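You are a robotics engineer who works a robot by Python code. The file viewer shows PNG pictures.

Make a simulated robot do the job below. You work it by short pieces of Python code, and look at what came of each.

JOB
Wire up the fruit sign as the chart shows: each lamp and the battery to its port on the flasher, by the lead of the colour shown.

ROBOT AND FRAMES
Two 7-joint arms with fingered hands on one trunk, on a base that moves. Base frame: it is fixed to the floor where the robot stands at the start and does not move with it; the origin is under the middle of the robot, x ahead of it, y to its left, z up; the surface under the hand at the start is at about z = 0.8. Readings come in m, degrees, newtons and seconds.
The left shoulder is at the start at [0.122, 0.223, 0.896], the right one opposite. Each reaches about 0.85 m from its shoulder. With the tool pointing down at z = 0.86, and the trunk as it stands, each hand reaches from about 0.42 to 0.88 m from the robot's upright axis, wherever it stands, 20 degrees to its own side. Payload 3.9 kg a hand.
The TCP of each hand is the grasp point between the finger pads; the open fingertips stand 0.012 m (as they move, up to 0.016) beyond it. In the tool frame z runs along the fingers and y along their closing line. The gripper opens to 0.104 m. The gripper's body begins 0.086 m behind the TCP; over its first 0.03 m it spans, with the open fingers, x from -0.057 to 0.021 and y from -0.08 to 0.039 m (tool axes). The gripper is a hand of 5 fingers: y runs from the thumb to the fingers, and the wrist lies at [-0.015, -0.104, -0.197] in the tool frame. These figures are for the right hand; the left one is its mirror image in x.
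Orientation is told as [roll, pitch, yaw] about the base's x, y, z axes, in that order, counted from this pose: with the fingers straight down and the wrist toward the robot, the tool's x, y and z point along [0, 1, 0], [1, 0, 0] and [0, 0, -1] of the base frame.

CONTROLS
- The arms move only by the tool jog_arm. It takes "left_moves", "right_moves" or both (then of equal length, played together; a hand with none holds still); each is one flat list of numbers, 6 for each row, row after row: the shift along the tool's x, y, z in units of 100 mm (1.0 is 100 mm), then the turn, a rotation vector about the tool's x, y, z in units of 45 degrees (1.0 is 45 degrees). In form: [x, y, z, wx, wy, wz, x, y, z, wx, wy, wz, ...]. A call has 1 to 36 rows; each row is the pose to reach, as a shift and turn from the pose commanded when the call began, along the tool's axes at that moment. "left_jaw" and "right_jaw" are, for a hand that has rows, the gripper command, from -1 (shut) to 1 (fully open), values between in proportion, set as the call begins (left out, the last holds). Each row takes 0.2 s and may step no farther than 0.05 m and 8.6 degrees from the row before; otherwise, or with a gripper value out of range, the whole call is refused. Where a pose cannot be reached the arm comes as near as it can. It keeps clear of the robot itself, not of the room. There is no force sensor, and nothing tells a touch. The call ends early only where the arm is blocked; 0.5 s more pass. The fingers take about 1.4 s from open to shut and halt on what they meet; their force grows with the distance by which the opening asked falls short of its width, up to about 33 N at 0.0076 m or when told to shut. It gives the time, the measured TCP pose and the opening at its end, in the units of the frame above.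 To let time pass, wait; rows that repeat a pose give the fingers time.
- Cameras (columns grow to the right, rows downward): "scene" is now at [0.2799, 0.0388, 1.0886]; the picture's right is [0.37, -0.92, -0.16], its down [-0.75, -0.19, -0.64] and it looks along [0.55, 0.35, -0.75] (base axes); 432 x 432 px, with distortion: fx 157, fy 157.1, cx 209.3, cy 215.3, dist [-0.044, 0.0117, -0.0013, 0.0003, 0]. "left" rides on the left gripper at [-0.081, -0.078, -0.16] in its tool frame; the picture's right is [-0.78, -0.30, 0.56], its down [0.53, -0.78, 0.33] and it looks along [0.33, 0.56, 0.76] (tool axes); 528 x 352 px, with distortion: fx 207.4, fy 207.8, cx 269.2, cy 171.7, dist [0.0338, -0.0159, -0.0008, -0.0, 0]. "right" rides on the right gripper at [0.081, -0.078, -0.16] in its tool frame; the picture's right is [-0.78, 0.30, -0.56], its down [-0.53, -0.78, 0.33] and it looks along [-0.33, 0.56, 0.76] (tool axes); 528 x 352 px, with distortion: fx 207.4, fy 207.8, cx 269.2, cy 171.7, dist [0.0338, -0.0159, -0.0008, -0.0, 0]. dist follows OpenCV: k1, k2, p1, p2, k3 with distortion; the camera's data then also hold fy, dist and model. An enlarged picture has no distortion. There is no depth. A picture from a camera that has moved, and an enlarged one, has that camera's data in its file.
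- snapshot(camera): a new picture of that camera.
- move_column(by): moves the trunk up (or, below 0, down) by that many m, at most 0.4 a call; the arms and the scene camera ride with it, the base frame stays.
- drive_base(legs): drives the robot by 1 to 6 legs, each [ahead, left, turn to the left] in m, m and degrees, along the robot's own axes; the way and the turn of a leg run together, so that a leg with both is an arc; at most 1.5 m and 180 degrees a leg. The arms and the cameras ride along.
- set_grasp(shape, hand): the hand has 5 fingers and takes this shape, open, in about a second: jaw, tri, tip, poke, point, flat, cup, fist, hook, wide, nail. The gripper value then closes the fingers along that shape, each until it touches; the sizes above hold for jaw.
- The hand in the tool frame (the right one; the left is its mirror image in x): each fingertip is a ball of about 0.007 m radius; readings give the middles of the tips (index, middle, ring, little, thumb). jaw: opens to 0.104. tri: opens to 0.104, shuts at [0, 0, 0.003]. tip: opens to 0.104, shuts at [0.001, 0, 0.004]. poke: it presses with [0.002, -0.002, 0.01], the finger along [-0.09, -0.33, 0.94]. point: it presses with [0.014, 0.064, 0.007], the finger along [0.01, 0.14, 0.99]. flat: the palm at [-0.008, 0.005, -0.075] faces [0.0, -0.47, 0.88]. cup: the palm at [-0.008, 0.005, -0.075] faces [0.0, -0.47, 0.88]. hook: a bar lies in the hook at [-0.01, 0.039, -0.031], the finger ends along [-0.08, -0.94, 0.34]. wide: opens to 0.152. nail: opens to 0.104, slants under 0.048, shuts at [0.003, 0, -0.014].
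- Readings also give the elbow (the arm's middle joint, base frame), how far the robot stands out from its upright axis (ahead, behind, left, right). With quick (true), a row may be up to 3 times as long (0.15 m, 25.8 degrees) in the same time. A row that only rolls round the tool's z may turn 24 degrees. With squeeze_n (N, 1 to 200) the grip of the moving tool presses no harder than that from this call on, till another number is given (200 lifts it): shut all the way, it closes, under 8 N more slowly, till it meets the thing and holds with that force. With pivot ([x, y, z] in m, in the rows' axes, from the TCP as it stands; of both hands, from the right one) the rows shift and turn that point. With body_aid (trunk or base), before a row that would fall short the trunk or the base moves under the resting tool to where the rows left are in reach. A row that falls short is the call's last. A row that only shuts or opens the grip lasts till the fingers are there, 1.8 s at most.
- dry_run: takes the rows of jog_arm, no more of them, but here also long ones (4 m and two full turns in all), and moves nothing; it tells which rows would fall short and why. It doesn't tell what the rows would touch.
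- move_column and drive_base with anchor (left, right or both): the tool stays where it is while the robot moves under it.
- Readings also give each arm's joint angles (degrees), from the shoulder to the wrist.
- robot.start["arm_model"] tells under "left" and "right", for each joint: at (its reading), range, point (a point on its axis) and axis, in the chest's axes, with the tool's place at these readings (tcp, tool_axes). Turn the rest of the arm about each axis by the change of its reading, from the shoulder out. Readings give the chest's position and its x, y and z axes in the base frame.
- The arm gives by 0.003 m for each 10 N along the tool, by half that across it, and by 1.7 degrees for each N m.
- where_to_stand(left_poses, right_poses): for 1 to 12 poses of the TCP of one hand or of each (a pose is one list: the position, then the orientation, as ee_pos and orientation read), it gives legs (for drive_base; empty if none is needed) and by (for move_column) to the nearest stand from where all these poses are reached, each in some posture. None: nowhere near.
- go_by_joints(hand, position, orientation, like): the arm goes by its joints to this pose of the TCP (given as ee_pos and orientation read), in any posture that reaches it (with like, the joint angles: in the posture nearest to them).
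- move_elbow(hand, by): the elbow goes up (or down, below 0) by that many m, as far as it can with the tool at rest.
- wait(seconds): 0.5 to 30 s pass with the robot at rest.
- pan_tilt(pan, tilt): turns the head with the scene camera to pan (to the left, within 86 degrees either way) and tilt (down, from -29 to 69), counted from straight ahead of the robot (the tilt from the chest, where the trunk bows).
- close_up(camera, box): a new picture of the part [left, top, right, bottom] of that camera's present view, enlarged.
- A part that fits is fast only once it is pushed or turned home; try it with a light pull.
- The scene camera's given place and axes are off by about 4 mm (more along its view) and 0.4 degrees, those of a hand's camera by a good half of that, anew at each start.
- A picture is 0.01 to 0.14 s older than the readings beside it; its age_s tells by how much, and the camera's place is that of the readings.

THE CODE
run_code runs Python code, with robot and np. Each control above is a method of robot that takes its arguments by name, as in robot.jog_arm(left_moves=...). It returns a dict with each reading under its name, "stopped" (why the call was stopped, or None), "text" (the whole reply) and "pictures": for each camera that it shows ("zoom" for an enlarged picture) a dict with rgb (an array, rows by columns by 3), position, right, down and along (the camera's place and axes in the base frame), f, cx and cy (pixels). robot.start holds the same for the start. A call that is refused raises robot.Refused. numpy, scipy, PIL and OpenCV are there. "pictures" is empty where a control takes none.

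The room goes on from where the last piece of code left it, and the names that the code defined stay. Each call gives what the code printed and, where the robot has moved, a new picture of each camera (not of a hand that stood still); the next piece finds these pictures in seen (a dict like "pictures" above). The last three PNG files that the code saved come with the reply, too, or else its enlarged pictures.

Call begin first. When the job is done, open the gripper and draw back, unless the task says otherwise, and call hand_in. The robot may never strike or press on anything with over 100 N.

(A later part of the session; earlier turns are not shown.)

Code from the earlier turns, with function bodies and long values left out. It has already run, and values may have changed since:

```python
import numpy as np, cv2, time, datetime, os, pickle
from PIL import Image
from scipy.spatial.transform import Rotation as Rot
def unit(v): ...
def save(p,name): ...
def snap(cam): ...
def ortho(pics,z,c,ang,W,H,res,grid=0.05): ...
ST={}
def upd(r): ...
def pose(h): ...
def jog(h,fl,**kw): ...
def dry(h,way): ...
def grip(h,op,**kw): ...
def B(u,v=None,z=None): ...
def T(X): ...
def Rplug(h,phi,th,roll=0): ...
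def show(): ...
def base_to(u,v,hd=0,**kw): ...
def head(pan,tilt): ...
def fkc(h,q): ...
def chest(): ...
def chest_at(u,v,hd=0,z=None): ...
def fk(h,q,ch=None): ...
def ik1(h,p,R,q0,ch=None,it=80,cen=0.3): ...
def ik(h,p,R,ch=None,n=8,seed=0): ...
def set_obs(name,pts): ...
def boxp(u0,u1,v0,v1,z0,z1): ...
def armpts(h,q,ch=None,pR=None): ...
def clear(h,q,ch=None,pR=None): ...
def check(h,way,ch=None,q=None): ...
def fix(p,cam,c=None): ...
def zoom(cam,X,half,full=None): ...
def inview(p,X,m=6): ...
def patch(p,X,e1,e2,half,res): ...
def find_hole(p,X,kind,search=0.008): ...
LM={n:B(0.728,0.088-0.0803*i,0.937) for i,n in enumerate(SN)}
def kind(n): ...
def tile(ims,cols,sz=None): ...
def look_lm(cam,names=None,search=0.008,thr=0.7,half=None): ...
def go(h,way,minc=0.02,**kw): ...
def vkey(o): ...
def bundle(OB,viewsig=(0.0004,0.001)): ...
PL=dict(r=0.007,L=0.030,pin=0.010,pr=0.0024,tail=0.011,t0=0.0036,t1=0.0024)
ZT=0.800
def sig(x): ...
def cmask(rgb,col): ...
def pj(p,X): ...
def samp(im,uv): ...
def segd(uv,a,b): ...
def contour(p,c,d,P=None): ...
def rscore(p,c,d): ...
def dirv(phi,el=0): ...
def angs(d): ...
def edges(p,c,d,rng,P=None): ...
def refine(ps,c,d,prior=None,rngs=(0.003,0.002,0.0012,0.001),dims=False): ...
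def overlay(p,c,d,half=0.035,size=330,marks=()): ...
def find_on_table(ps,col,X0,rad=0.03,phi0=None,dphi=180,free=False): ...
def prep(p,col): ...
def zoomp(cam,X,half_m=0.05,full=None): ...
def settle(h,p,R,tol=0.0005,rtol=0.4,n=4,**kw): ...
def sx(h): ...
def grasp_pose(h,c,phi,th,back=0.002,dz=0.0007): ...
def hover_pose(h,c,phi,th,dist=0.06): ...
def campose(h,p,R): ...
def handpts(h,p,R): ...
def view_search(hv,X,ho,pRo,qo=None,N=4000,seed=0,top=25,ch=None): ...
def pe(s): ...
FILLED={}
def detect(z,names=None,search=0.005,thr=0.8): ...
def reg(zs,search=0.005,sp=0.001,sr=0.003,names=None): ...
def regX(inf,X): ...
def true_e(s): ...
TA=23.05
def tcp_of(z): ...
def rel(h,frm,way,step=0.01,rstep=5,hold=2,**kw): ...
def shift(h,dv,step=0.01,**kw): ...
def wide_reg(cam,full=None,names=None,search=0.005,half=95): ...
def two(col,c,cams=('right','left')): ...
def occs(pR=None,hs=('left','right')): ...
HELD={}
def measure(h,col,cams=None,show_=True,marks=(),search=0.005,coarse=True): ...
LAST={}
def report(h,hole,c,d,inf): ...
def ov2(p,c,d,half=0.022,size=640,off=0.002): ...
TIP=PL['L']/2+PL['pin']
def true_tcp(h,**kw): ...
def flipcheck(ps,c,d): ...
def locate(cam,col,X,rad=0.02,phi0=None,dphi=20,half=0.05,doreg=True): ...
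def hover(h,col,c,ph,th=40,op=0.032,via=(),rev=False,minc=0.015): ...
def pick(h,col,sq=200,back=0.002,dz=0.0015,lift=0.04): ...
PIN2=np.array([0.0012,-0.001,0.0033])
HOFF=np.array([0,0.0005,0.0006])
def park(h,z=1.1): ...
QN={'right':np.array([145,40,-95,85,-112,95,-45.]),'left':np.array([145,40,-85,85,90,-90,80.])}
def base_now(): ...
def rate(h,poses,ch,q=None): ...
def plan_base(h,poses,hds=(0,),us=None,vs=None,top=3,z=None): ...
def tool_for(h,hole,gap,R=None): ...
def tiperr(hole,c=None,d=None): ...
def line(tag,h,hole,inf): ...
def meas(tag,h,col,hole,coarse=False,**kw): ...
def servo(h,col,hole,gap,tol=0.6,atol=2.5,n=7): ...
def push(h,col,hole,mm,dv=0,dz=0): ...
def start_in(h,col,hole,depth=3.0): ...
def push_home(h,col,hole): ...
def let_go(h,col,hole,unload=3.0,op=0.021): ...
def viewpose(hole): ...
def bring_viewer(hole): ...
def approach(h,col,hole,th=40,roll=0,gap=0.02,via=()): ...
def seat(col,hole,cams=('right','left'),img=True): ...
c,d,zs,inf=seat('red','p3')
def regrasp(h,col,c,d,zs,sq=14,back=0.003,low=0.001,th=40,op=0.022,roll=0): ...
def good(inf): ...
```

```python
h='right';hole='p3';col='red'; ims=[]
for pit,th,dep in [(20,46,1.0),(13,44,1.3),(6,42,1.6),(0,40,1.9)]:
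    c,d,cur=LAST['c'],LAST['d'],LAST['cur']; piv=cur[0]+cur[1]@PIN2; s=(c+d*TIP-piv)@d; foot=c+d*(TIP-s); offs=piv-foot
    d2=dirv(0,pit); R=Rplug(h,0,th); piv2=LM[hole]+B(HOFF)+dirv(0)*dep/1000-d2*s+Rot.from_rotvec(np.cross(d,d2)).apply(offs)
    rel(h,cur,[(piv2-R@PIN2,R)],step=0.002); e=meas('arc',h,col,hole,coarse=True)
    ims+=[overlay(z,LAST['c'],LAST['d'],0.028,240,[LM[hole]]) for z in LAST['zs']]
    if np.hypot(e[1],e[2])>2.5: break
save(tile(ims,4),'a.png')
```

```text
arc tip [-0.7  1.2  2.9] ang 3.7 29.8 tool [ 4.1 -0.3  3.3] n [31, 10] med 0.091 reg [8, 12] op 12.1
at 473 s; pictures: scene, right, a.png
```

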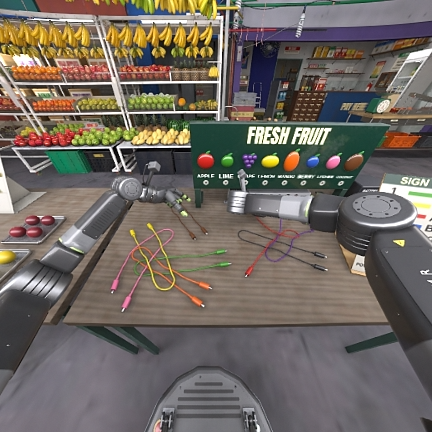

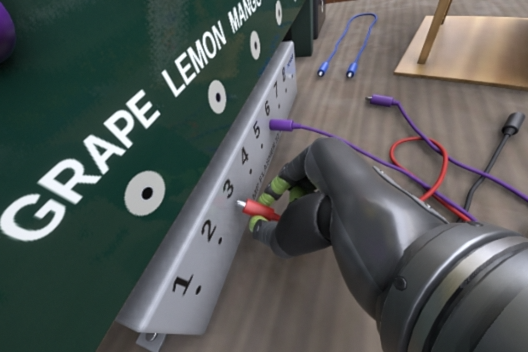

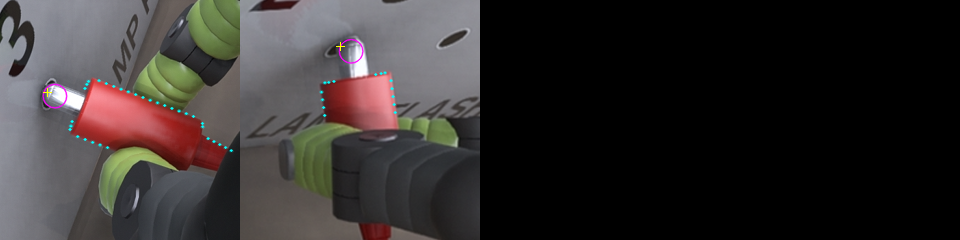

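```python
shift('right',B(-0.02,0,0.01),0.005)
full=snap('left'); z=zoom('left',B(0.731,0.0,0.895),60,full); w=wide_reg('left',full); z=reg([z,w])[0][0]
im,g=patch(z,B(0.731,-0.02,0.89),B(0,-1,0),np.array([0,0,-1.]),0.06,0.00025)
for k in range(-6,7): cv2.line(im,(0,240+k*40),(15,240+k*40),(255,255,0),1); cv2.putText(im,'%.2f'%(0.89-k*0.01),(18,244+k*40),0,0.35,(255,255,0),1)
save(im,'a.png')
```

```text
at 477 s; pictures: scene, right, a.png
```

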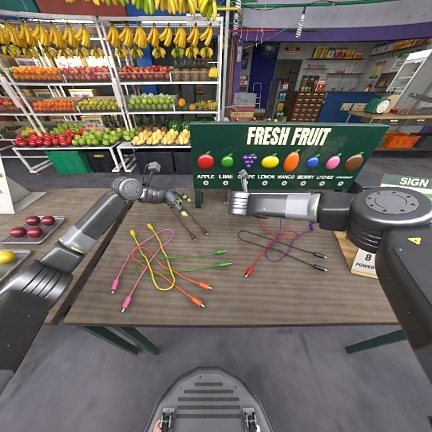

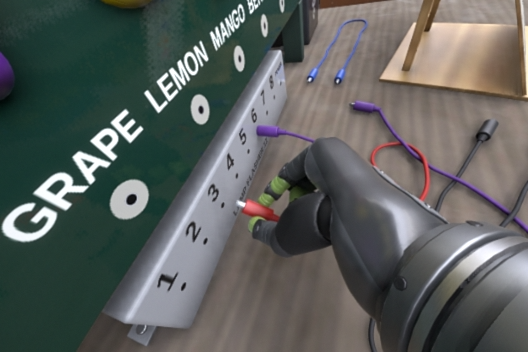

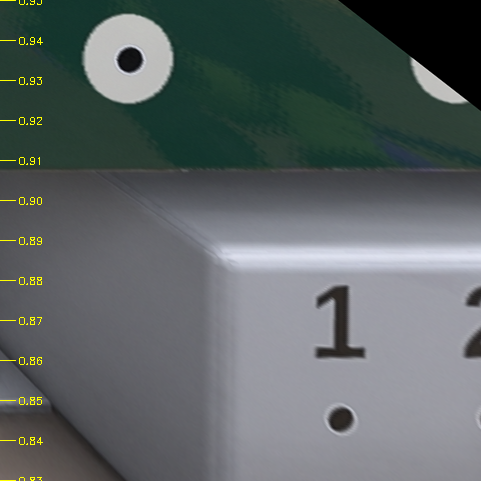

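```python
meas('now','right','red','p3'); c,d,cur=LAST['c'],LAST['d'],LAST['cur']
tip=c+d*TIP; goal=B(0.7365,-0.1205,0.901); dv=goal-tip
rel('right',cur,[(cur[0]+dv-dirv(0)*0.015,cur[1]),(cur[0]+dv,cur[1])],step=0.008)
LM['edge']=B(0.731,-0.1205,0.9075); FILLED['edge']=1
meas('under','right','red','edge')
for i in range(5):
    e=push('right','red','edge',-0.6,0,3.0); relang=np.degrees(np.arctan2(HELD['right'][1][2],HELD['right'][1][0])); print('rel',relang)
    if relang>38 or e[0]<2: break
```

```text
now tip [-20.   -0.3  13.9] ang 0.6 30.6 tool [ 4.7 -0.7  3.2] n [29, 11] med 0.09 reg [10, 13] op 11.1
under tip [ 5.2 -0.  -7.6] ang 3.4 30.6 tool [ 4.7 -0.6  3.5] n [31, 17] med 0.081 reg [7, 8] op 10.9
push -0.6 tip [ 4.5  0.7 -4.8] ang 3.2 30.5 tool [ 4.7 -0.6  3.5] n [31, 18] med 0.074 reg [7, 8] op 10.9
rel 15.67664947283449
push -0.6 tip [ 4.9  0.6 -4.6] ang 3.2 24.9 tool [ 4.6 -0.7  3.8] n [32, 18] med 0.076 reg [7, 8] op 10.9
rel 21.293669225178707
push -0.6 tip [ 5.8  1.2 -4.5] ang 4.3 17.4 tool [ 4.3 -0.8  4. ] n [31, 21] med 0.079 reg [7, 8] op 10.8
rel 28.746312311805777
push -0.6 tip [ 6.1  0.9 -4.8] ang 3.4 9.0 tool [ 4.3 -0.9  4.6] n [29, 16] med 0.051 reg [7, 10] op 10.8
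rel 37.092223318436595
push -0.6 tip [ 6.9  1.3 -4.9] ang 3.0 2.4 tool [ 3.9 -0.7  5.1] n [28, 13] med 0.046 reg [7, 12] op 10.8
rel 43.79842400002276
at 494 s; pictures: scene, right, a.png
```

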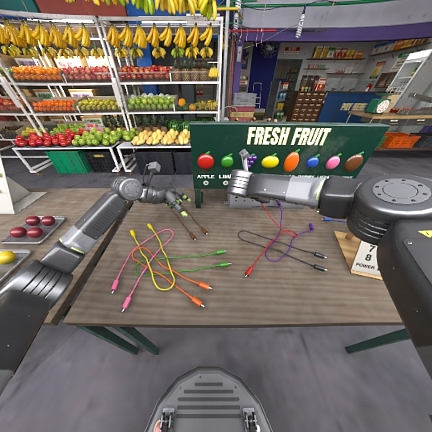

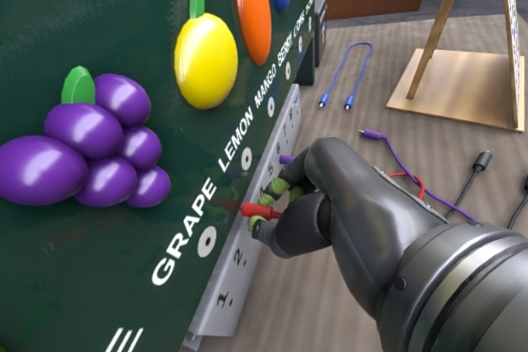

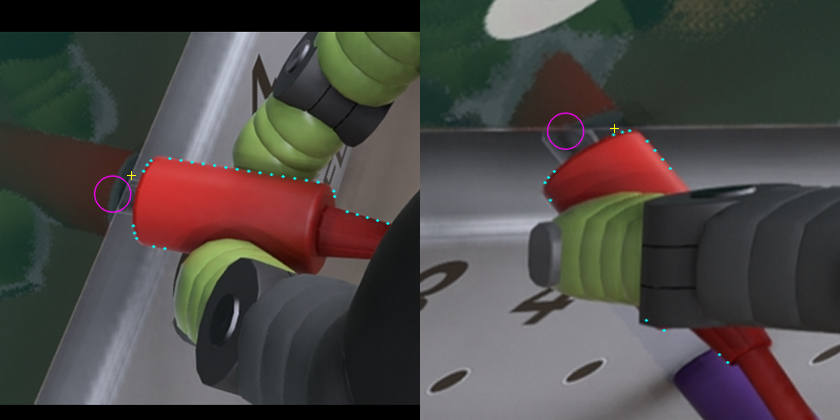

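```python
shift('right',B(-0.001,0,-0.002),0.003); shift('right',B(-0.025,0,0),0.006); del LM['edge']; del FILLED['edge']
jog('right',[0]*18,jaw=-1,squeeze_n=14)
approach('right','red','p3',th=44,gap=0.012)
print(start_in('right','red','p3')); print(push_home('right','red','p3'))
```

```text
first tip [-12.   -0.6   2.7] ang -0.4 7.5 tool [ 3.8 -1.4  4.3] n [29, 13] med 0.099 reg [10, 13] op 10.2
second tip [-12.   -0.8   2.7] ang -0.2 7.5 tool [ 3.7 -1.2  4.4] n [29, 13] med 0.079 reg [10, 13] op 10.2
servo tip [-7.3  0.1  1.7] ang 0.1 0.9 tool [ 3.8 -0.5  4.4] n [29, 14] med 0.054 reg [9, 13] op 10.6
servo tip [-7.3 -0.3  1.1] ang -0.2 0.2 tool [ 3.7 -0.4  4.5] n [29, 14] med 0.064 reg [10, 13] op 10.6
servo tip [-1.7  1.4 -0.7] ang 1.2 0.5 tool [ 3.6 -0.7  4.2] n [29, 14] med 0.059 reg [9, 11] op 11.0
servo tip [-1.2  0.2  0.5] ang 0.1 0.6 tool [ 3.9 -0.7  4.2] n [29, 13] med 0.075 reg [8, 11] op 11.0
push 1.6 tip [ 0.3  0.1 -0. ] ang -0.1 0.6 tool [ 3.6 -0.5  4.5] n [29, 13] med 0.086 reg [6, 9] op 11.0
push 1.6 tip [1.3 0.2 0.2] ang 1.1 1.0 tool [ 3.4 -0.6  4.2] n [30, 14] med 0.075 reg [6, 9] op 11.0
push 1.6 tip [2.  0.2 0.3] ang 1.2 1.3 tool [ 3.2 -0.6  4.1] n [29, 14] med 0.091 reg [5, 9] op 11.0
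push 1.4 tip [2.3 0.2 0.2] ang 1.9 -0.4 tool [ 3.  -0.6  4. ] n [29, 14] med 0.089 reg [6, 9] op 11.0
push 1.1 tip [3.  0.3 0.2] ang 3.2 0.3 tool [2.8 0.5 4.2] n [29, 14] med 0.068 reg [6, 10] op 9.5
True
push 2.0 tip [3.6 0.2 0.2] ang 3.2 -0.1 tool [2.6 0.4 3.9] n [28, 15] med 0.067 reg [5, 9] op 10.5
push 2.0 tip [4.6 0.2 0.3] ang 0.9 0.4 tool [2.5 0.7 3.7] n [28, 14] med 0.09 reg [6, 8] op 11.1
push 2.0 tip [5.2 0.1 0.1] ang -0.6 0.5 tool [2.5 0.7 3.5] n [27, 18] med 0.079 reg [6, 8] op 11.2
push 2.0 tip [ 9.1  0.2 -0.1] ang 2.1 1.2 tool [3.  1.  3.7] n [25, 17] med 0.084 reg [5, 8] op 10.9
True
at 531 s; pictures: scene, right, a.png
```

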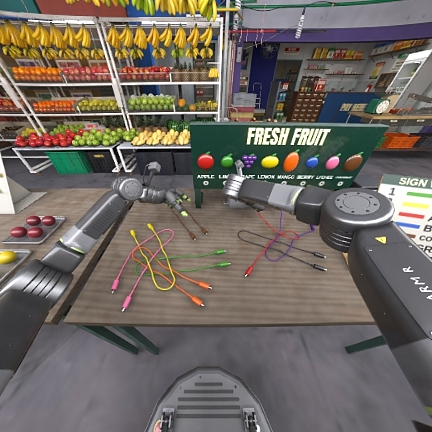

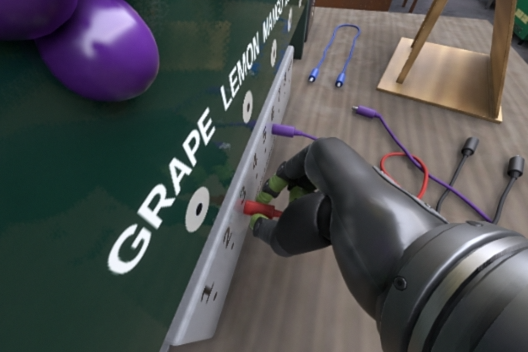

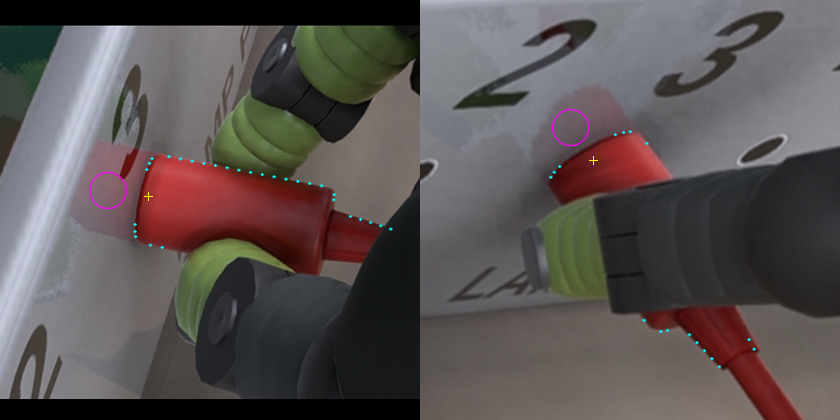

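```python
print(let_go('right','red','p3',unload=2.5)); FILLED['p3']='red'
os.replace('a.png','b.png'); im1=np.array(Image.open('b.png')); os.remove('b.png')
shift('right',B(-0.06,0.0,0.03),0.02)
upd(robot.set_grasp(shape='nail',hand='right')); grip('right',0.024); grip('right',0.024); print(ST['right_fingertips'],ST['right_opening'])
p,R=pose('right'); ims=[]
for cam in('right','left'):
    z=zoomp(cam,p+R@[0,0,-0.015],0.04); im=z['rgb'].copy()
    for t in np.array(ST['right_fingertips'])[[0,4]]: cv2.drawMarker(im,tuple(pj(z,p+R@t).astype(int).tolist()),(255,0,0),0,8,1)
    ims.append(im)
save(tile([im1[:354]],1),'b.png'); save(tile(ims,2),'a.png')
```

```text
seat p3 red tip [ 9.2 -0.2 -0.1] ang -0.2 0.5 {'n': [47, 38], 'med': 0.087, 'sc': [0.74, 0.6]}
[ 9.1917 -0.2404 -0.1451]
[[0.0021, 0.0196, -0.0131], [-0.008, -0.0043, -0.0466], [-0.0257, -0.0074, -0.0552], [-0.0354, -0.0077, -0.0623], [0.0019, -0.02, -0.0158]] 0.0234
at 547 s; pictures: scene, right, b.png, a.png
```

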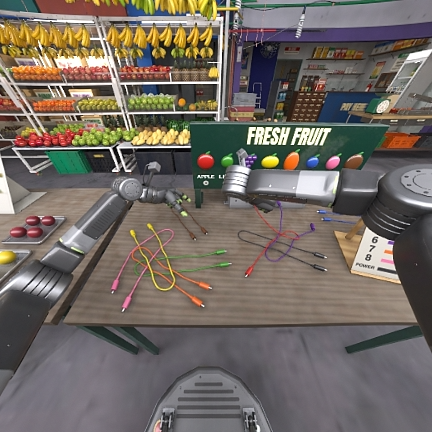

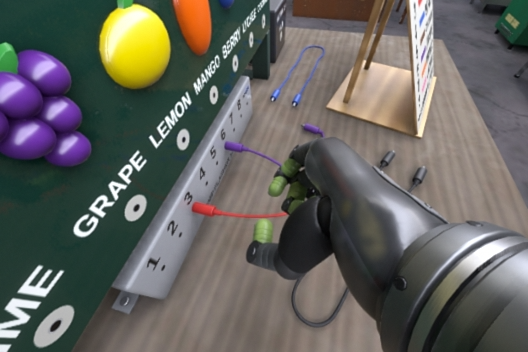

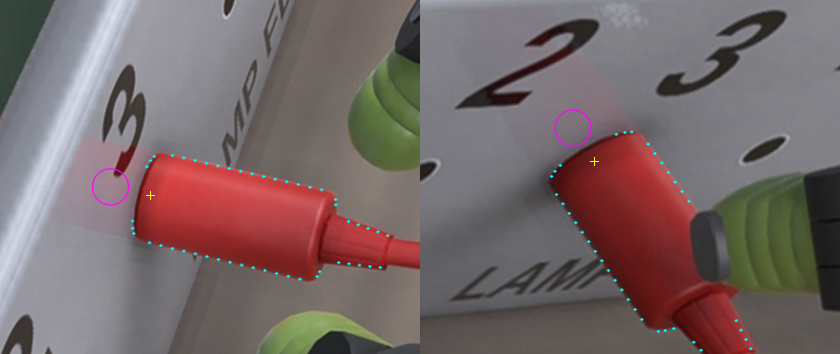

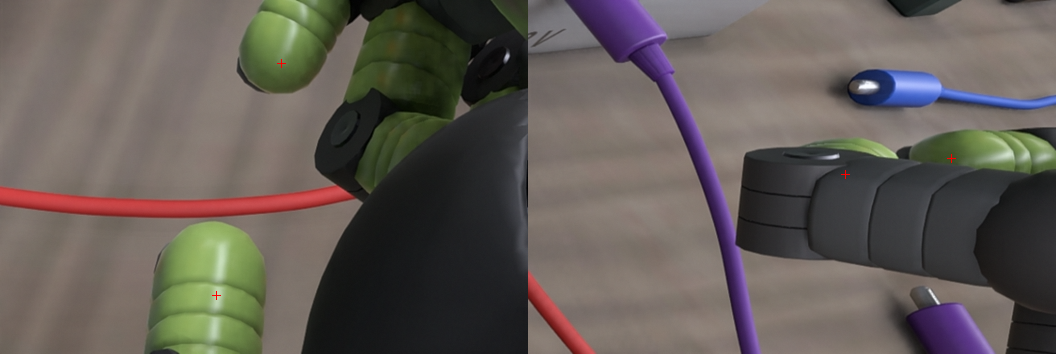

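```python
upd(robot.set_grasp(shape='tip',hand='right')); grip('right',0.032)
def park(h,z=1.15,fwd=0.52,lat=0.30):
    b=ST['robot x, y, heading']; Rb=Rot.from_euler('z',b[2],degrees=True).as_matrix(); s=1 if h=='left' else -1; p,R=pose(h); hd=b[2]-TA
    tp=np.array([b[0],b[1],0])+Rb@np.array([fwd,lat*s,z]); way=[]
    if p[2]<1.0: way.append((p+B(min(0,0.58-T(p)[0]),0,1.02-p[2]),R))
    way.append((tp,Rplug(h,hd-s*45,40))); return go(h,way,minc=0.005)
park('right'); park('left'); head(0,35)
def overview(c=(0.52,-0.03),W=1.15,H=0.56,res=0.001,name='a.png',cams=('scene',)):
    ps=[]
    for cam in cams:
        full=snap(cam); f=fix(full,cam); ps.append(f)
        for dv in np.linspace(-W/2+0.17,W/2-0.17,max(1,int(round(W/0.3)))):
            X=[B(c[0]+a,c[1]+dv+b,0.805) for a in(-0.2,0.2) for b in(-0.17,0.17)]
            if inview(f,np.mean(X,0),20): ps.append(zoom(cam,X,36,full))
    X=B(c[0],c[1],0); o=ortho(ps,0.805,X,TA,W,H,res); nv,nu=o.shape[:2]
    for v in np.arange(-1,1,0.1):
        x=int(nu/2-(v-c[1])/res)
        if 0<=x<nu: cv2.line(o,(x,nv-8),(x,nv),(255,255,0),1); cv2.putText(o,'%.1f'%v,(x-14,nv-11),0,0.4,(255,255,0),1)
    for u in np.arange(0.2,0.9,0.1):
        y=int(nv/2-(u-c[0])/res)
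        if 0<=y<nv: cv2.line(o,(0,y),(8,y),(255,255,0),1); cv2.putText(o,'%.1f'%u,(10,y+4),0,0.4,(255,255,0),1)
    save(o,name); return ps
ps=overview()
c,d,z,inf=locate('scene','green',B(0.478,0.04,0.807),0.025,doreg=False); ph=angs(d)[0]
plan_base('left',[hover_pose('left',c,ph,40),grasp_pose('left',c,ph,40),grasp_pose('left',B(0.62,0.0,0.807),10,40)])
```

```text
locate scene green [0.4785 0.037 ] -76.6 {'n': [48], 'med': 0.103, 'sc': [0.75], 'blob': 1, 'reg': 0}
  base (np.float64(2.19), (-0.12, -0.328, 0.0), 24, (0.085, 'upper', 'table'), array([ 94.,  81., -89.,  90., 113., -36.,  23.]))
  base (np.float64(2.14), (-0.12, -0.428, 0.0), 22, (0.095, 'upper', 'table'), array([ 92.,  79., -86.,  69., 131., -47.,  -1.]))
  base (np.float64(2.14), (-0.06, -0.428, 0.0), 25, (0.103, 'upper', 'table'), array([101.,  90., -98.,  82., 132., -45.,  -0.]))
at 562 s; pictures: scene, right, left, a.png
```

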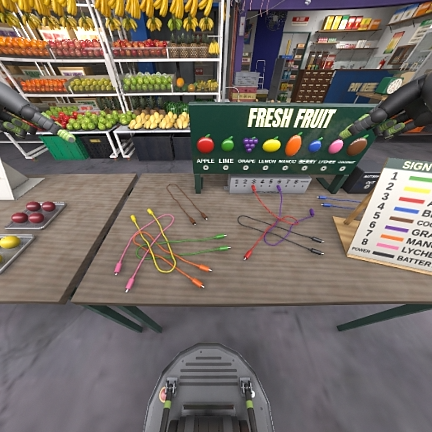

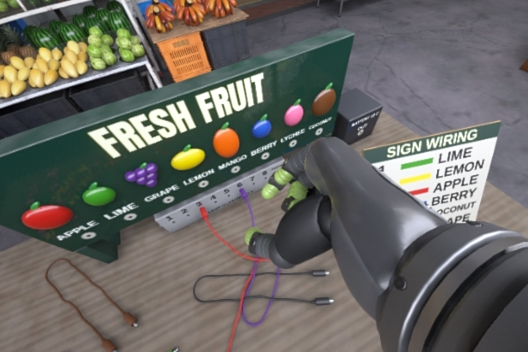

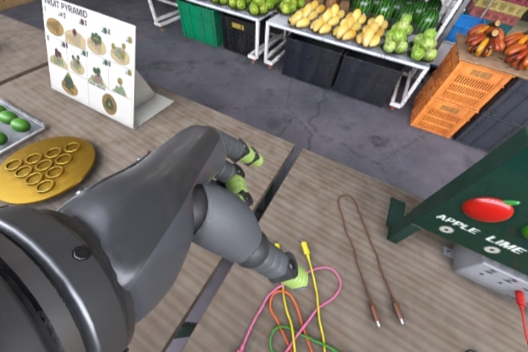

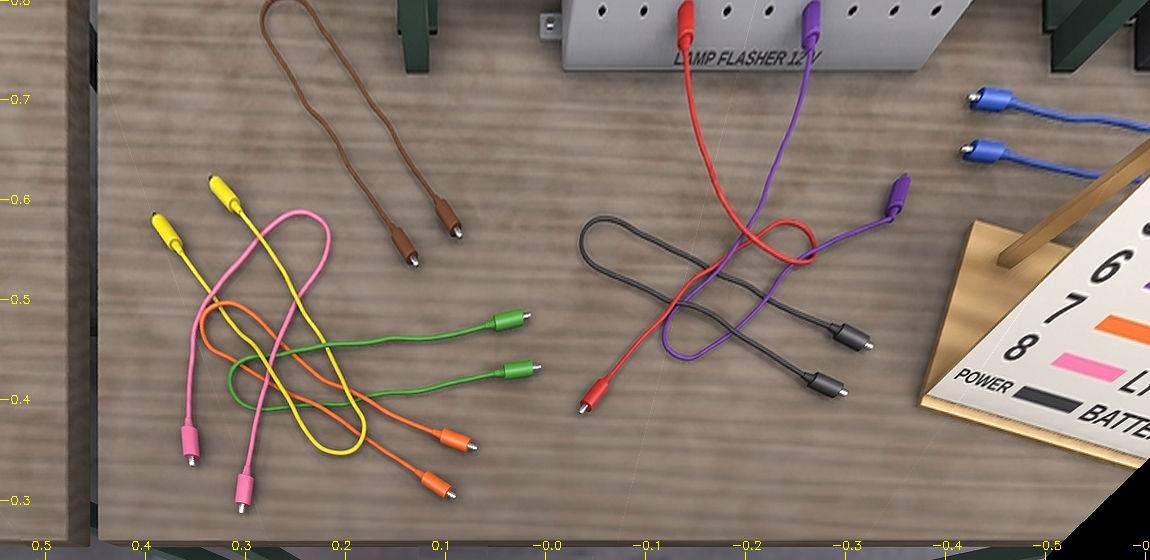

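```python
def place(h,X,phi,th=40,via=(),rev=False,zc=0.06,minc=0.0):
    c=np.array([X[0],X[1],ZT+PL['r']]); gp=grasp_pose(h,c,phi+180*rev,th,dz=0.003)
    go(h,list(via)+[(gp[0]+[0,0,zc],gp[1]),(gp[0]+[0,0,0.015],gp[1])],step=0.02,rstep=5,minc=minc); upd(robot.wait(seconds=0.5))
    p,R=pose(h); rel(h,(p,R),[gp],step=0.004); jog(h,[0]*6*5,jaw=0.028/0.052-1)
    shift(h,[0,0,0.025],0.006); shift(h,hover_pose(h,c,phi+180*rev,th)[0]-gp[0]-[0,0,0.02],0.015)
    c,d,z,inf=locate(h,LAST['col'],c,0.04,None); save(overlay(z,c,d,0.06,360),'a.png'); return c,d
b=plan_base('left',[hover_pose('left',c,ph,40),grasp_pose('left',c,ph,40),grasp_pose('left',B(0.62,0.0,0.807),-12,40)],vs=(-0.2,-0.1,0,0.08))
base_to(*b); LAST['col']='green'
hp=hover_pose('left',c,ph,40)
c,d=hover('left','green',c,ph,via=[(hp[0]+[0,0,0.12],hp[1])]); show()
print(pick('left','green',sq=10))
```

```text
base (np.float64(2.16), (-0.12, -0.1, 0.0), 24, (0.063, 'upper', 'table'), array([ 95.,  63., -90., 113.,  57., -40.,  92.]))
  base (np.float64(2.11), (-0.12, -0.2, 0.0), 28, (0.063, 'upper', 'table'), array([ 95.,  74., -91., 106.,  79., -33.,  65.]))
  base (np.float64(1.95), (-0.18, -0.2, 0.0), 16, (0.09, 'upper', 'table'), array([ 94.,  65., -88.,  92.,  86., -34.,  56.]))
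locate left green [0.4779 0.0369] -76.4 {'n': [46], 'med': 0.052, 'sc': [0.71], 'blob': 1, 'reg': 7}
left T [0.4443 0.0728 0.8649] o [-40.0, 0.1, 36.3] open 0.0311 q [61.1, 56.1, -47.0, 114.3, 54.9, -57.2, 78.2] elb [0.1014 0.3855 0.9285]
right T [ 0.3999 -0.3989  1.1496] o [40.3, -0.1, -22.0] open 0.0349 q [147.2, 66.6, -97.1, 110.4, -99.0, 81.8, -77.7] elb [ 0.0388 -0.6174  1.1488]
base T [-0.1198 -0.1004] 0.25 chest [-0.0979 -0.1008  1.0481] trav [-0.167, 0.225] t 571.6
locate left green [0.4779 0.037 ] -76.6 {'n': [36], 'med': 0.029, 'sc': [0.53], 'blob': 1, 'reg': 7}
opening 0.008 0.0079 [-0.0016  0.0106  0.0038 -0.0017 -0.013   0.0035]
True
at 579 s; pictures: scene, right, left, a.png
```

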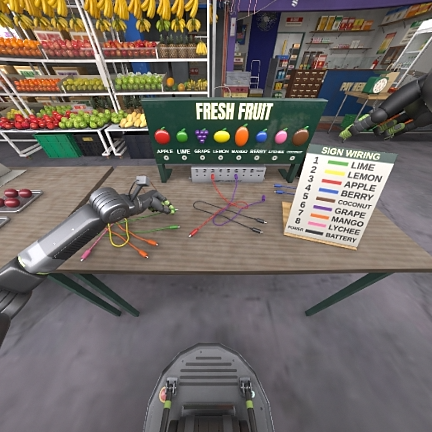

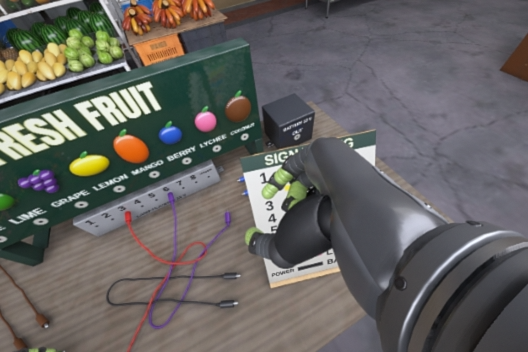

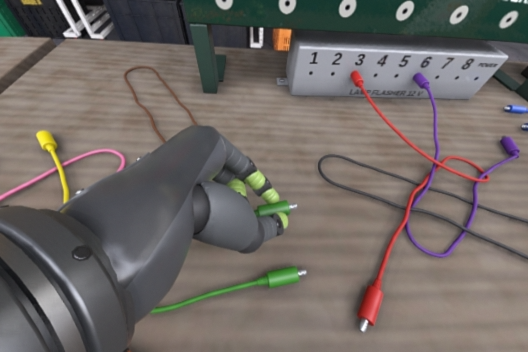

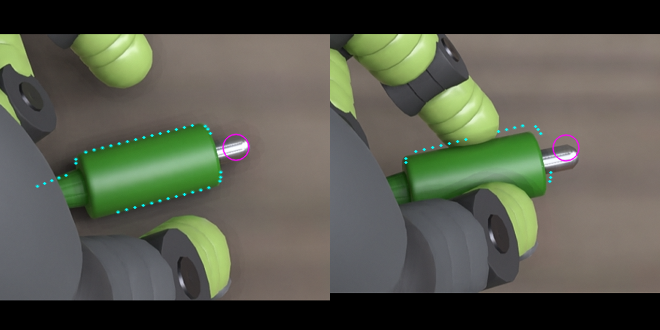

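```python
upd(robot.move_elbow(hand='left',by=0.1)); print(ST['left_joint angles'],T(ST['left_elbow']))
c,d=place('left',B(0.635,-0.02,0),-10,via=[(B(0.52,-0.01,0.88),Rplug('left',-60,40)),(B(0.655,-0.04,0.88),Rplug('left',-20,40))])
park('left'); ps=overview(c=(0.52,0.1),W=0.8,name='b.png')
```

```text
[90.4, 54.4, -86.0, 107.5, 52.0, -42.9, 95.0] [0.1455 0.3791 1.0087]
locate left green [ 0.6303 -0.0169] -45.1 {'n': [50], 'med': 0.06, 'sc': [0.8], 'blob': 1, 'reg': 5}
at 597 s; pictures: scene, left, a.png, b.png
```

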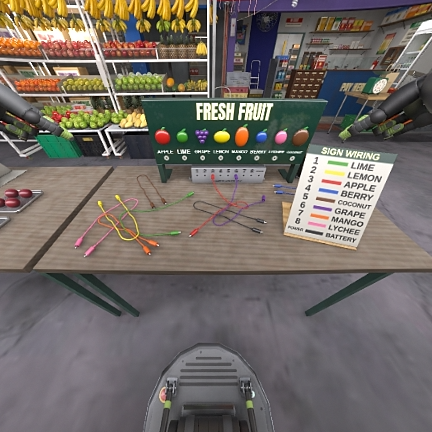

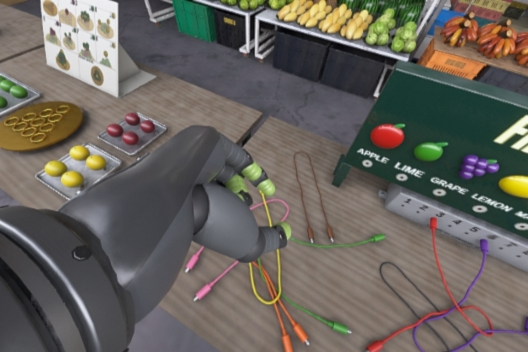

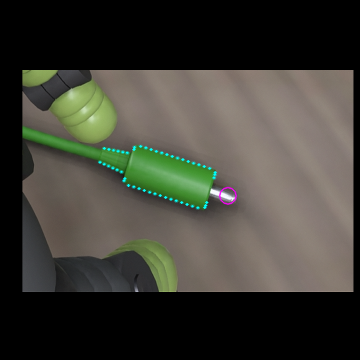

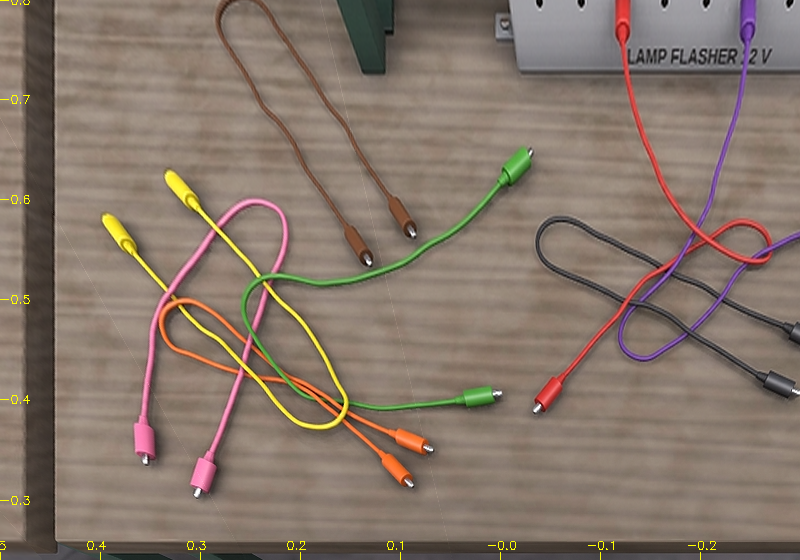

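```python
ph=angs(d)[0]; G1=c
b=plan_base('right',[hover_pose('right',c,ph,40),grasp_pose('right',c,ph,40),grasp_pose('right',LM['p1']-dirv(0)*0.025,0,40),grasp_pose('right',LM['p3']-dirv(0)*0.025,0,40)],hds=(0,-15,-30),us=(-0.12,-0.06,0.0),top=6)
save(ps[0],'a.png')
```

```text
base (np.float64(1.45), (0.0, 0.53, 0.0), 13, (0.059, 'fore', 'lamps'), array([ 111.,   40., -118.,   66., -120.,  101.,   -7.]))
  base (np.float64(1.33), (0.0, 0.43, 0.0), 9, (0.059, 'fore', 'lamps'), array([ 113.,   30., -121.,   70., -110.,  106.,    4.]))
  base (np.float64(1.28), (-0.06, 0.33, 0.0), 7, (0.059, 'fore', 'lamps'), array([ 105.,    7., -117.,   39., -110.,  107.,   -5.]))
  base (np.float64(1.25), (-0.06, 0.43, 0.0), 7, (0.059, 'fore', 'lamps'), array([ 106.,   19., -116.,   44., -115.,  101.,  -10.]))
  base (np.float64(1.24), (0.0, 0.33, 0.0), 6, (0.059, 'fore', 'lamps'), array([ 113.,   17., -123.,   67., -101.,  109.,   11.]))
  base (np.float64(1.18), (0.0, 0.33, -15.0), 7, (0.059, 'fore', 'lamps'), array([ 105.,   -9., -116.,   38., -110.,  107.,   -5.]))
at 597 s; pictures: a.png
```

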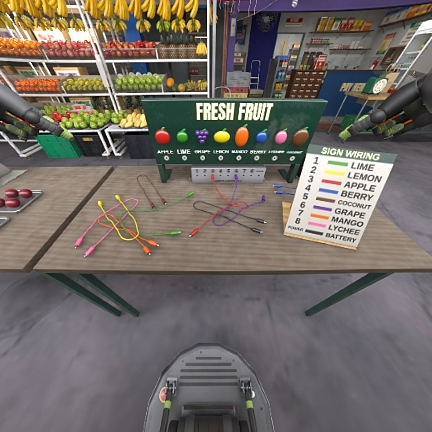

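```python
head(20,50); f=fix(snap('scene'),'scene')
im=ortho([f],0.0,B(0.2,0.2,0),TA,1.8,1.2,0.003); 
for v in np.arange(-0.6,1.1,0.2): x=int(300-(v-0.2)/0.003); cv2.putText(im,'%.1f'%v,(x-12,395),0,0.4,(255,255,0),1); cv2.line(im,(x,375),(x,383),(255,255,0),1)
for u in np.arange(-0.2,0.8,0.1): y=int(200-(u-0.2)/0.003); cv2.putText(im,'%.1f'%u,(10,y+4),0,0.4,(255,255,0),1); cv2.line(im,(0,y),(8,y),(255,255,0),1)
save(im,'a.png'); print(T(f['position']),ST['stands out'])
```

```text
[ 0.0306 -0.078   1.2353] [0.553, 0.427, 0.586, 0.585]
at 598 s; pictures: scene, a.png
```

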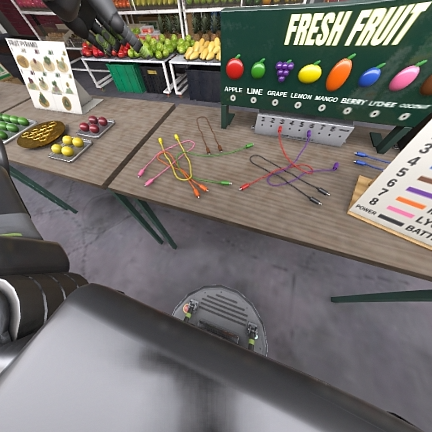

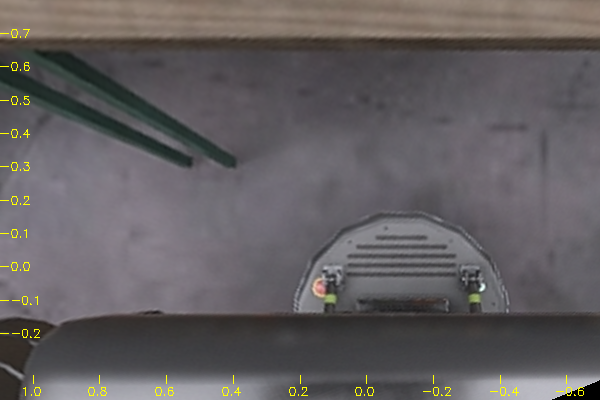

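```python
base_to(-0.02,0.46,0); head(-25,35)
c,d,z,inf=locate('scene','green',G1,0.025,doreg=False); ph=angs(d)[0]
hp=hover_pose('right',c,ph,40); way=[(hp[0]+B(-0.04,0,0.13),Rplug('right',-20,40)),hp]
print(check('right',way)); print(dry('right',way)['text'][:300])
c,d=hover('right','green',c,ph,via=way[:1]); show(); print(clear('right',ST['right_joint angles']))
print(pick('right','green',sq=10))
```

```text
locate scene green [ 0.6307 -0.0174] -45.3 {'n': [38], 'med': 0.093, 'sc': [0.54], 'blob': 1, 'reg': 0}
((0.038, 'cam', 'lamps'), np.float64(0.0), 9, array([ 108.,   32., -114.,   63., -119.,  105.,   -4.]))
every row is in reach
right fingertips at the last pose, as now bent (base frame): [[0.554, 0.246, 0.861], [0.526, 0.286, 0.894], [0.512, 0.295, 0.89], [0.5, 0.302, 0.888], [0.57, 0.29, 0.861]]
locate right green [ 0.6301 -0.0166] -46.0 {'n': [46], 'med': 0.175, 'sc': [0.71], 'blob': 1, 'reg': 6}
left T [0.5004 0.7694 1.1491] o [-40.0, 0.2, 68.2] open 0.0283 q [114.6, 64.0, -56.0, 110.2, 72.2, -96.7, 97.8] elb [0.1934 0.9735 1.0934]
right T [0.6198 0.0275 0.8639] o [40.0, 0.0, -112.4] open 0.0349 q [108.9, 33.0, -113.9, 64.0, -118.4, 105.6, -3.5] elb [0.3248 0.0742 1.0734]
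base T [-0.0203  0.4585] 0.14999999999999858 chest [0.0038 0.4634 1.0471] trav [-0.167, 0.224] t 607.9
(0.04, 'cam', 'lamps')
locate right green [ 0.6301 -0.0166] -44.8 {'n': [43], 'med': 0.116, 'sc': [0.61], 'blob': 1, 'reg': 8}
opening 0.0103 0.0114 [ 0.0009  0.0101  0.0049  0.0005 -0.0146  0.0026]
True
at 616 s; pictures: scene, right, left, a.png
```

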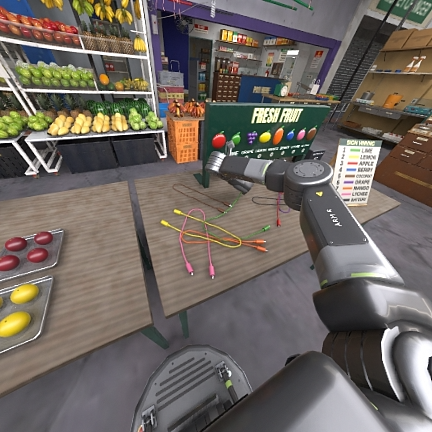

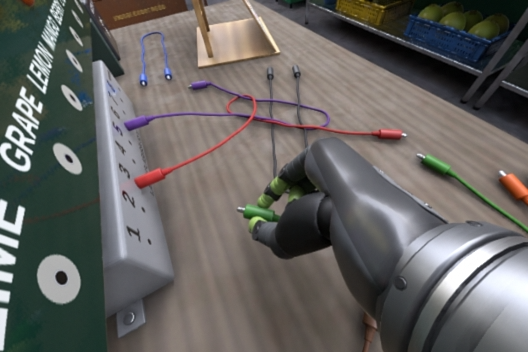

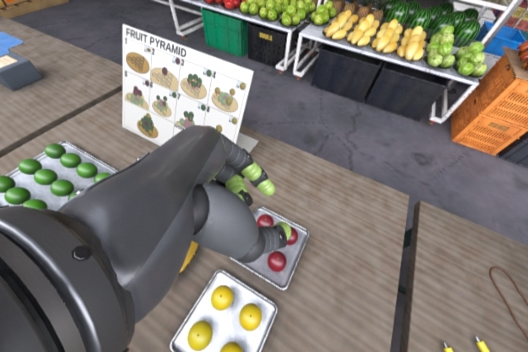

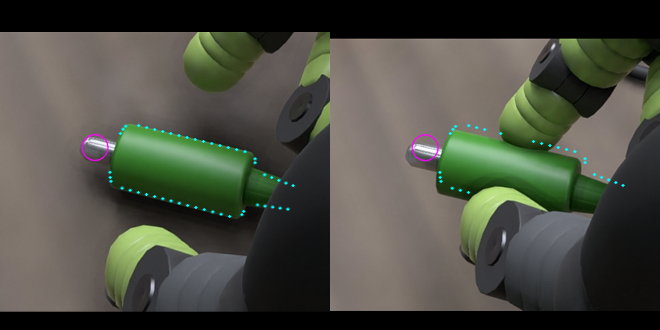

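```python
go('right',[(B(0.64,-0.06,0.885),Rplug('right',0,40))],step=0.02,rstep=5)
base_to(-0.02,0.16,0,anchor='right'); head(-15,35)
def offs(h):
    ct,dt=HELD[h]; up=unit(np.cross(dt,[0,1.,0])); up=up*np.sign(-up[2]); v=ct-PIN2*sx(h); return round(float(v@up*1000),1),round(float(v@dt*1000),1),round(float(np.degrees(np.arctan2(dt[2],abs(dt[0])))),1)
def line(tag,h,hole,inf):
    print('%s tip %s ang %.1f %.1f hold %s n %s med %.2f reg %s op %.1f'%(tag,tiperr(hole).round(1),*angs(LAST['d']),offs(h),inf['n'],inf['med'],[r[0] for r in inf['reg']],ST[h+'_opening']*1000))
def set_anvil(port,up=0.002): LM['anv']=LM[port]+[0,0,2*PL['r']+up]; FILLED['anv']=1
set_anvil('p3'); bring_viewer('p3'); approach('right','green','anv',gap=0.012)
print(servo('right','green','anv',0.002,tol=0.8))
```

```text
first tip [-10.4   3.    1.6] ang -0.2 -1.7 hold (-0.3, 4.3, 41.8) n [0, 0] med 9.00 reg [8, 11] op 0.0
again tip [-13.4   2.9   2.3] ang -0.2 -0.4 hold (-0.3, 1.2, 40.5) n [0, 0] med 9.00 reg [8, 10] op 0.0
Traceback (most recent call last):
  File "code66", line 8, in <module>
    set_anvil('p3'); bring_viewer('p3'); approach('right','green','anv',gap=0.012)
                                         ~~~~~~~~^^^^^^^^^^^^^^^^^^^^^^^^^^^^^^^^^
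  File "code52", line 10, in approach
    except RuntimeError: meas('again',h,col,hole,coarse=True)
                         ~~~~^^^^^^^^^^^^^^^^^^^^^^^^^^^^^^^^
RuntimeError: poor fit
at 636 s; pictures: scene, right, left, a.png
```

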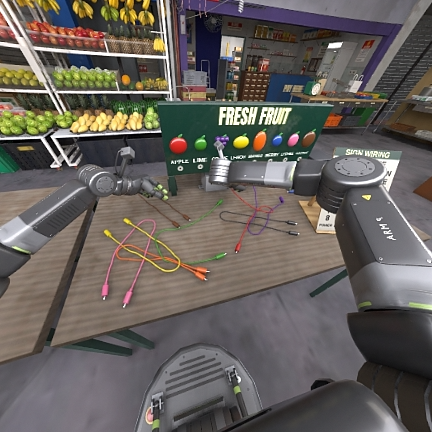

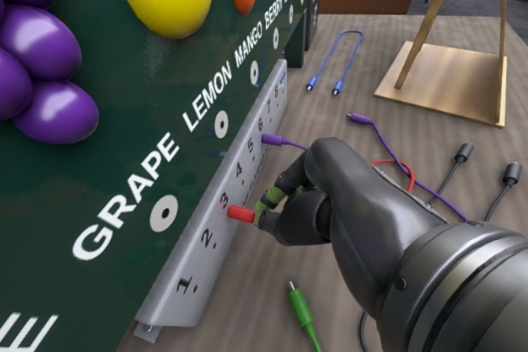

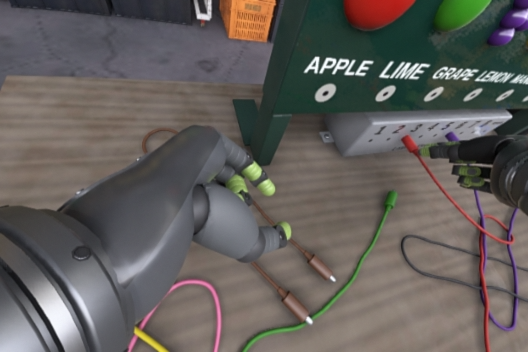

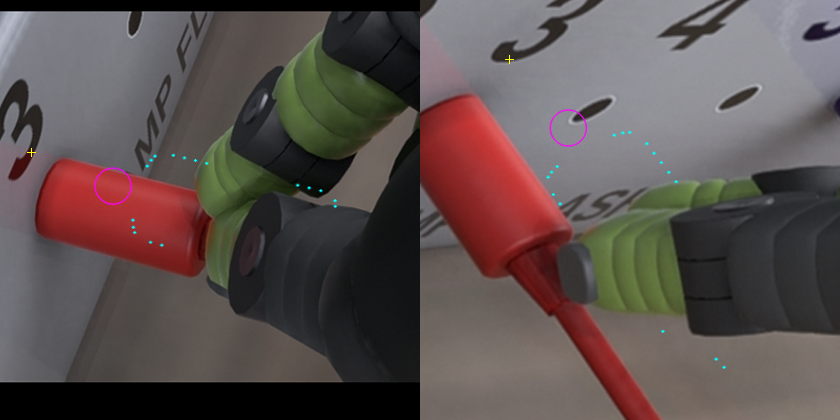

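```python
shift('right',B(-0.03,0.03,0.03),0.015); grip('right',0.032,squeeze_n=6)
c,d,z,inf=locate('left','green',B(0.63,-0.06,0.807),0.05); ph=angs(d)[0]
c,d=hover('right','green',c,ph)
print(pick('right','green',sq=6,dz=0.0005,lift=0.012))
LM['tmp']=c+[0,0,0.012]; FILLED['tmp']=1
for i in range(2): meas('lifted','right','green','tmp',coarse=True); print(np.array(ST['right_fingertips'])[[0,4]].ravel()); upd(robot.wait(seconds=3))
```

```text
locate left green [ 0.6409 -0.0617] -50.7 {'n': [44], 'med': 0.146, 'sc': [0.66], 'blob': 1, 'reg': 7}
NOT RUN ((0.015, 'cam', 'lamps'), np.float64(0.0046), 0, array([ 103.,   -9., -116.,   25., -105.,  115.,    0.]))
Traceback (most recent call last):
  File "code67", line 3, in <module>
    c,d=hover('right','green',c,ph)
        ~~~~~^^^^^^^^^^^^^^^^^^^^^^
  File "code15", line 5, in go
    print('NOT RUN',c); raise RuntimeError('check failed')
                        ^^^^^^^^^^^^^^^^^^^^^^^^^^^^^^^^^^
RuntimeError: check failed
at 639 s; pictures: scene, right, 1190_zoom.png, 1191_zoom.png
```

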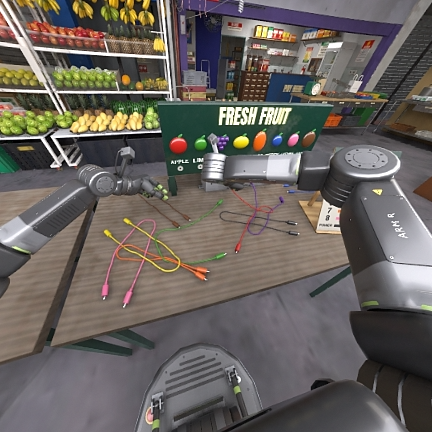

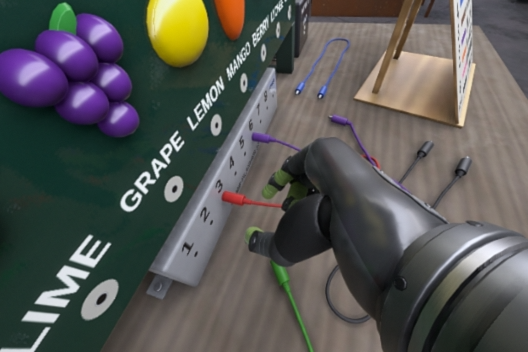

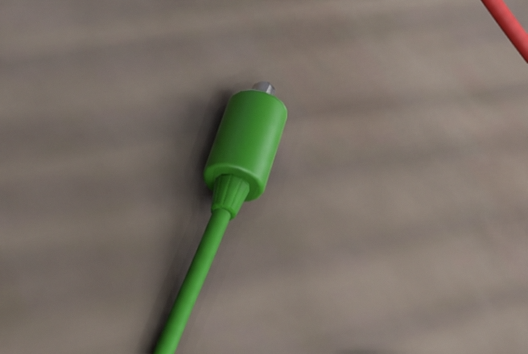

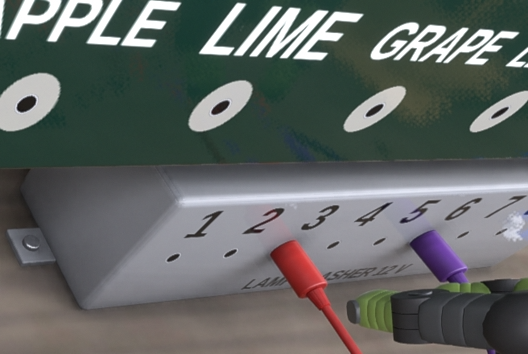

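```python
del LM['tmp']
G1=c; poses=[hover_pose('right',c,ph,44,0.045),grasp_pose('right',c,ph,44),grasp_pose('right',LM['p1']-dirv(0)*0.025,0,44),grasp_pose('right',LM['p3']-dirv(0)*0.025,0,44)]
for v in (0.35,0.4,0.45,0.5):
    ch=chest_at(-0.01,v); print(v,rate('right',poses,ch)[:2] if rate('right',poses,ch) else None,rate('left',[viewpose('p3'),viewpose('p1')],ch))
print(clear('right',ik1('right',*poses[0],QN['right'],chest_at(-0.01,0.45))[0],chest_at(-0.01,0.45)))
save(LAST['zs'][0],'a.png')
```

```text
Traceback (most recent call last):
  File "code68", line 1, in <module>
    del LM['tmp']
        ~~^^^^^^^
KeyError: 'tmp'
at 639 s; pictures: none, as the robot has not moved
```

```python
G1=c; poses=[hover_pose('right',c,ph,44,0.045),grasp_pose('right',c,ph,44),grasp_pose('right',LM['p1']-dirv(0)*0.025,0,44),grasp_pose('right',LM['p3']-dirv(0)*0.025,0,44)]
for v in (0.35,0.4,0.45,0.5):
    ch=chest_at(-0.01,v); print(v,rate('right',poses,ch)[:2] if rate('right',poses,ch) else None,rate('left',[viewpose('p3'),viewpose('p1')],ch))
print(clear('right',ik1('right',*poses[0],QN['right'],chest_at(-0.01,0.45))[0],chest_at(-0.01,0.45)))
```

```text
0.35 (np.float64(7.275910162707618), (0.038, 'fore', 'lamps')) (np.float64(26.127504683659264), (0.136, 'fore', 'sign'), [array([ 97.,   4., -87.,  64.,  71., -40.,  87.]), array([ 93.,  16., -81.,  74.,  70., -43.,  82.])])
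0.4 (np.float64(9.572192110882682), (0.038, 'fore', 'lamps')) (np.float64(17.347872531362764), (0.136, 'fore', 'sign'), [array([ 97.,  -6., -87.,  53.,  72., -39.,  85.]), array([ 93.,   8., -82.,  68.,  68., -43.,  85.])])
0.45 (np.float64(12.482112063086149), (0.038, 'fore', 'lamps')) (np.float64(6.0432495372528265), (0.136, 'fore', 'sign'), [array([ 97., -17., -86.,  38.,  75., -38.,  79.]), array([ 94.,  -1., -83.,  59.,  68., -42.,  85.])])
0.5 (np.float64(13.008925102870101), (0.038, 'fore', 'lamps')) None
(0.028, 'cam', 'lamps')
at 639 s; pictures: none, as the robot has not moved
```

```python
def hover(h,col,c,ph,th=40,op=0.032,via=(),rev=False,minc=0.015,dist=0.06):
    if abs(ST[h+'_opening']-op)>0.004: grip(h,op)
    go(h,list(via)+[hover_pose(h,c,ph+180*rev,th,dist)],minc=minc)
    upd(robot.wait(seconds=0.5)); LAST['col']=col
    c,d,z,inf=locate(h,col,c,0.015,ph,20); LAST.update(c=c,d=d,z=z,th=th,rev=rev,inf=inf); save(overlay(z,c,d,0.045,400),'a.png'); return c,d
go('left',[(B(0.55,0.35,1.0),Rplug('left',-80,45))])
go('right',[(B(0.58,-0.08,0.95),Rplug('right',-10,44))])
base_to(-0.01,0.40,0,anchor='right')
c,d=hover('right','green',G1,ph,th=43,dist=0.045)
print(pick('right','green',sq=6,dz=0.0005,lift=0.03))
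def tips(h): return (np.array(ST[h+'_fingertips'])[[0,4]].ravel()*1000).round(1)
go('right',[(B(0.645,-0.085,0.87),Rplug('right',-20,42))],step=0.015,rstep=4); print(ST['right_opening'],tips('right'))
go('right',[(B(0.665,-0.115,0.875),Rplug('right',0,42))],step=0.015,rstep=4); print(ST['right_opening'],tips('right'))
```

```text
locate right green [ 0.6411 -0.0612] -51.2 {'n': [46], 'med': 0.154, 'sc': [0.71], 'blob': 1, 'reg': 9}
locate right green [ 0.6409 -0.0613] -49.3 {'n': [43], 'med': 0.133, 'sc': [0.62], 'blob': 1, 'reg': 8}
opening 0.0096 0.0092 [ 0.0003  0.0139  0.0045  0.001  -0.0107  0.0029]
True
0.0092 [ 0.3 13.9  4.5  2.3 -9.6  3.1]
0.0093 [ 0.3 13.9  4.5  2.3 -9.6  3.1]
at 663 s; pictures: scene, right, left, a.png
```

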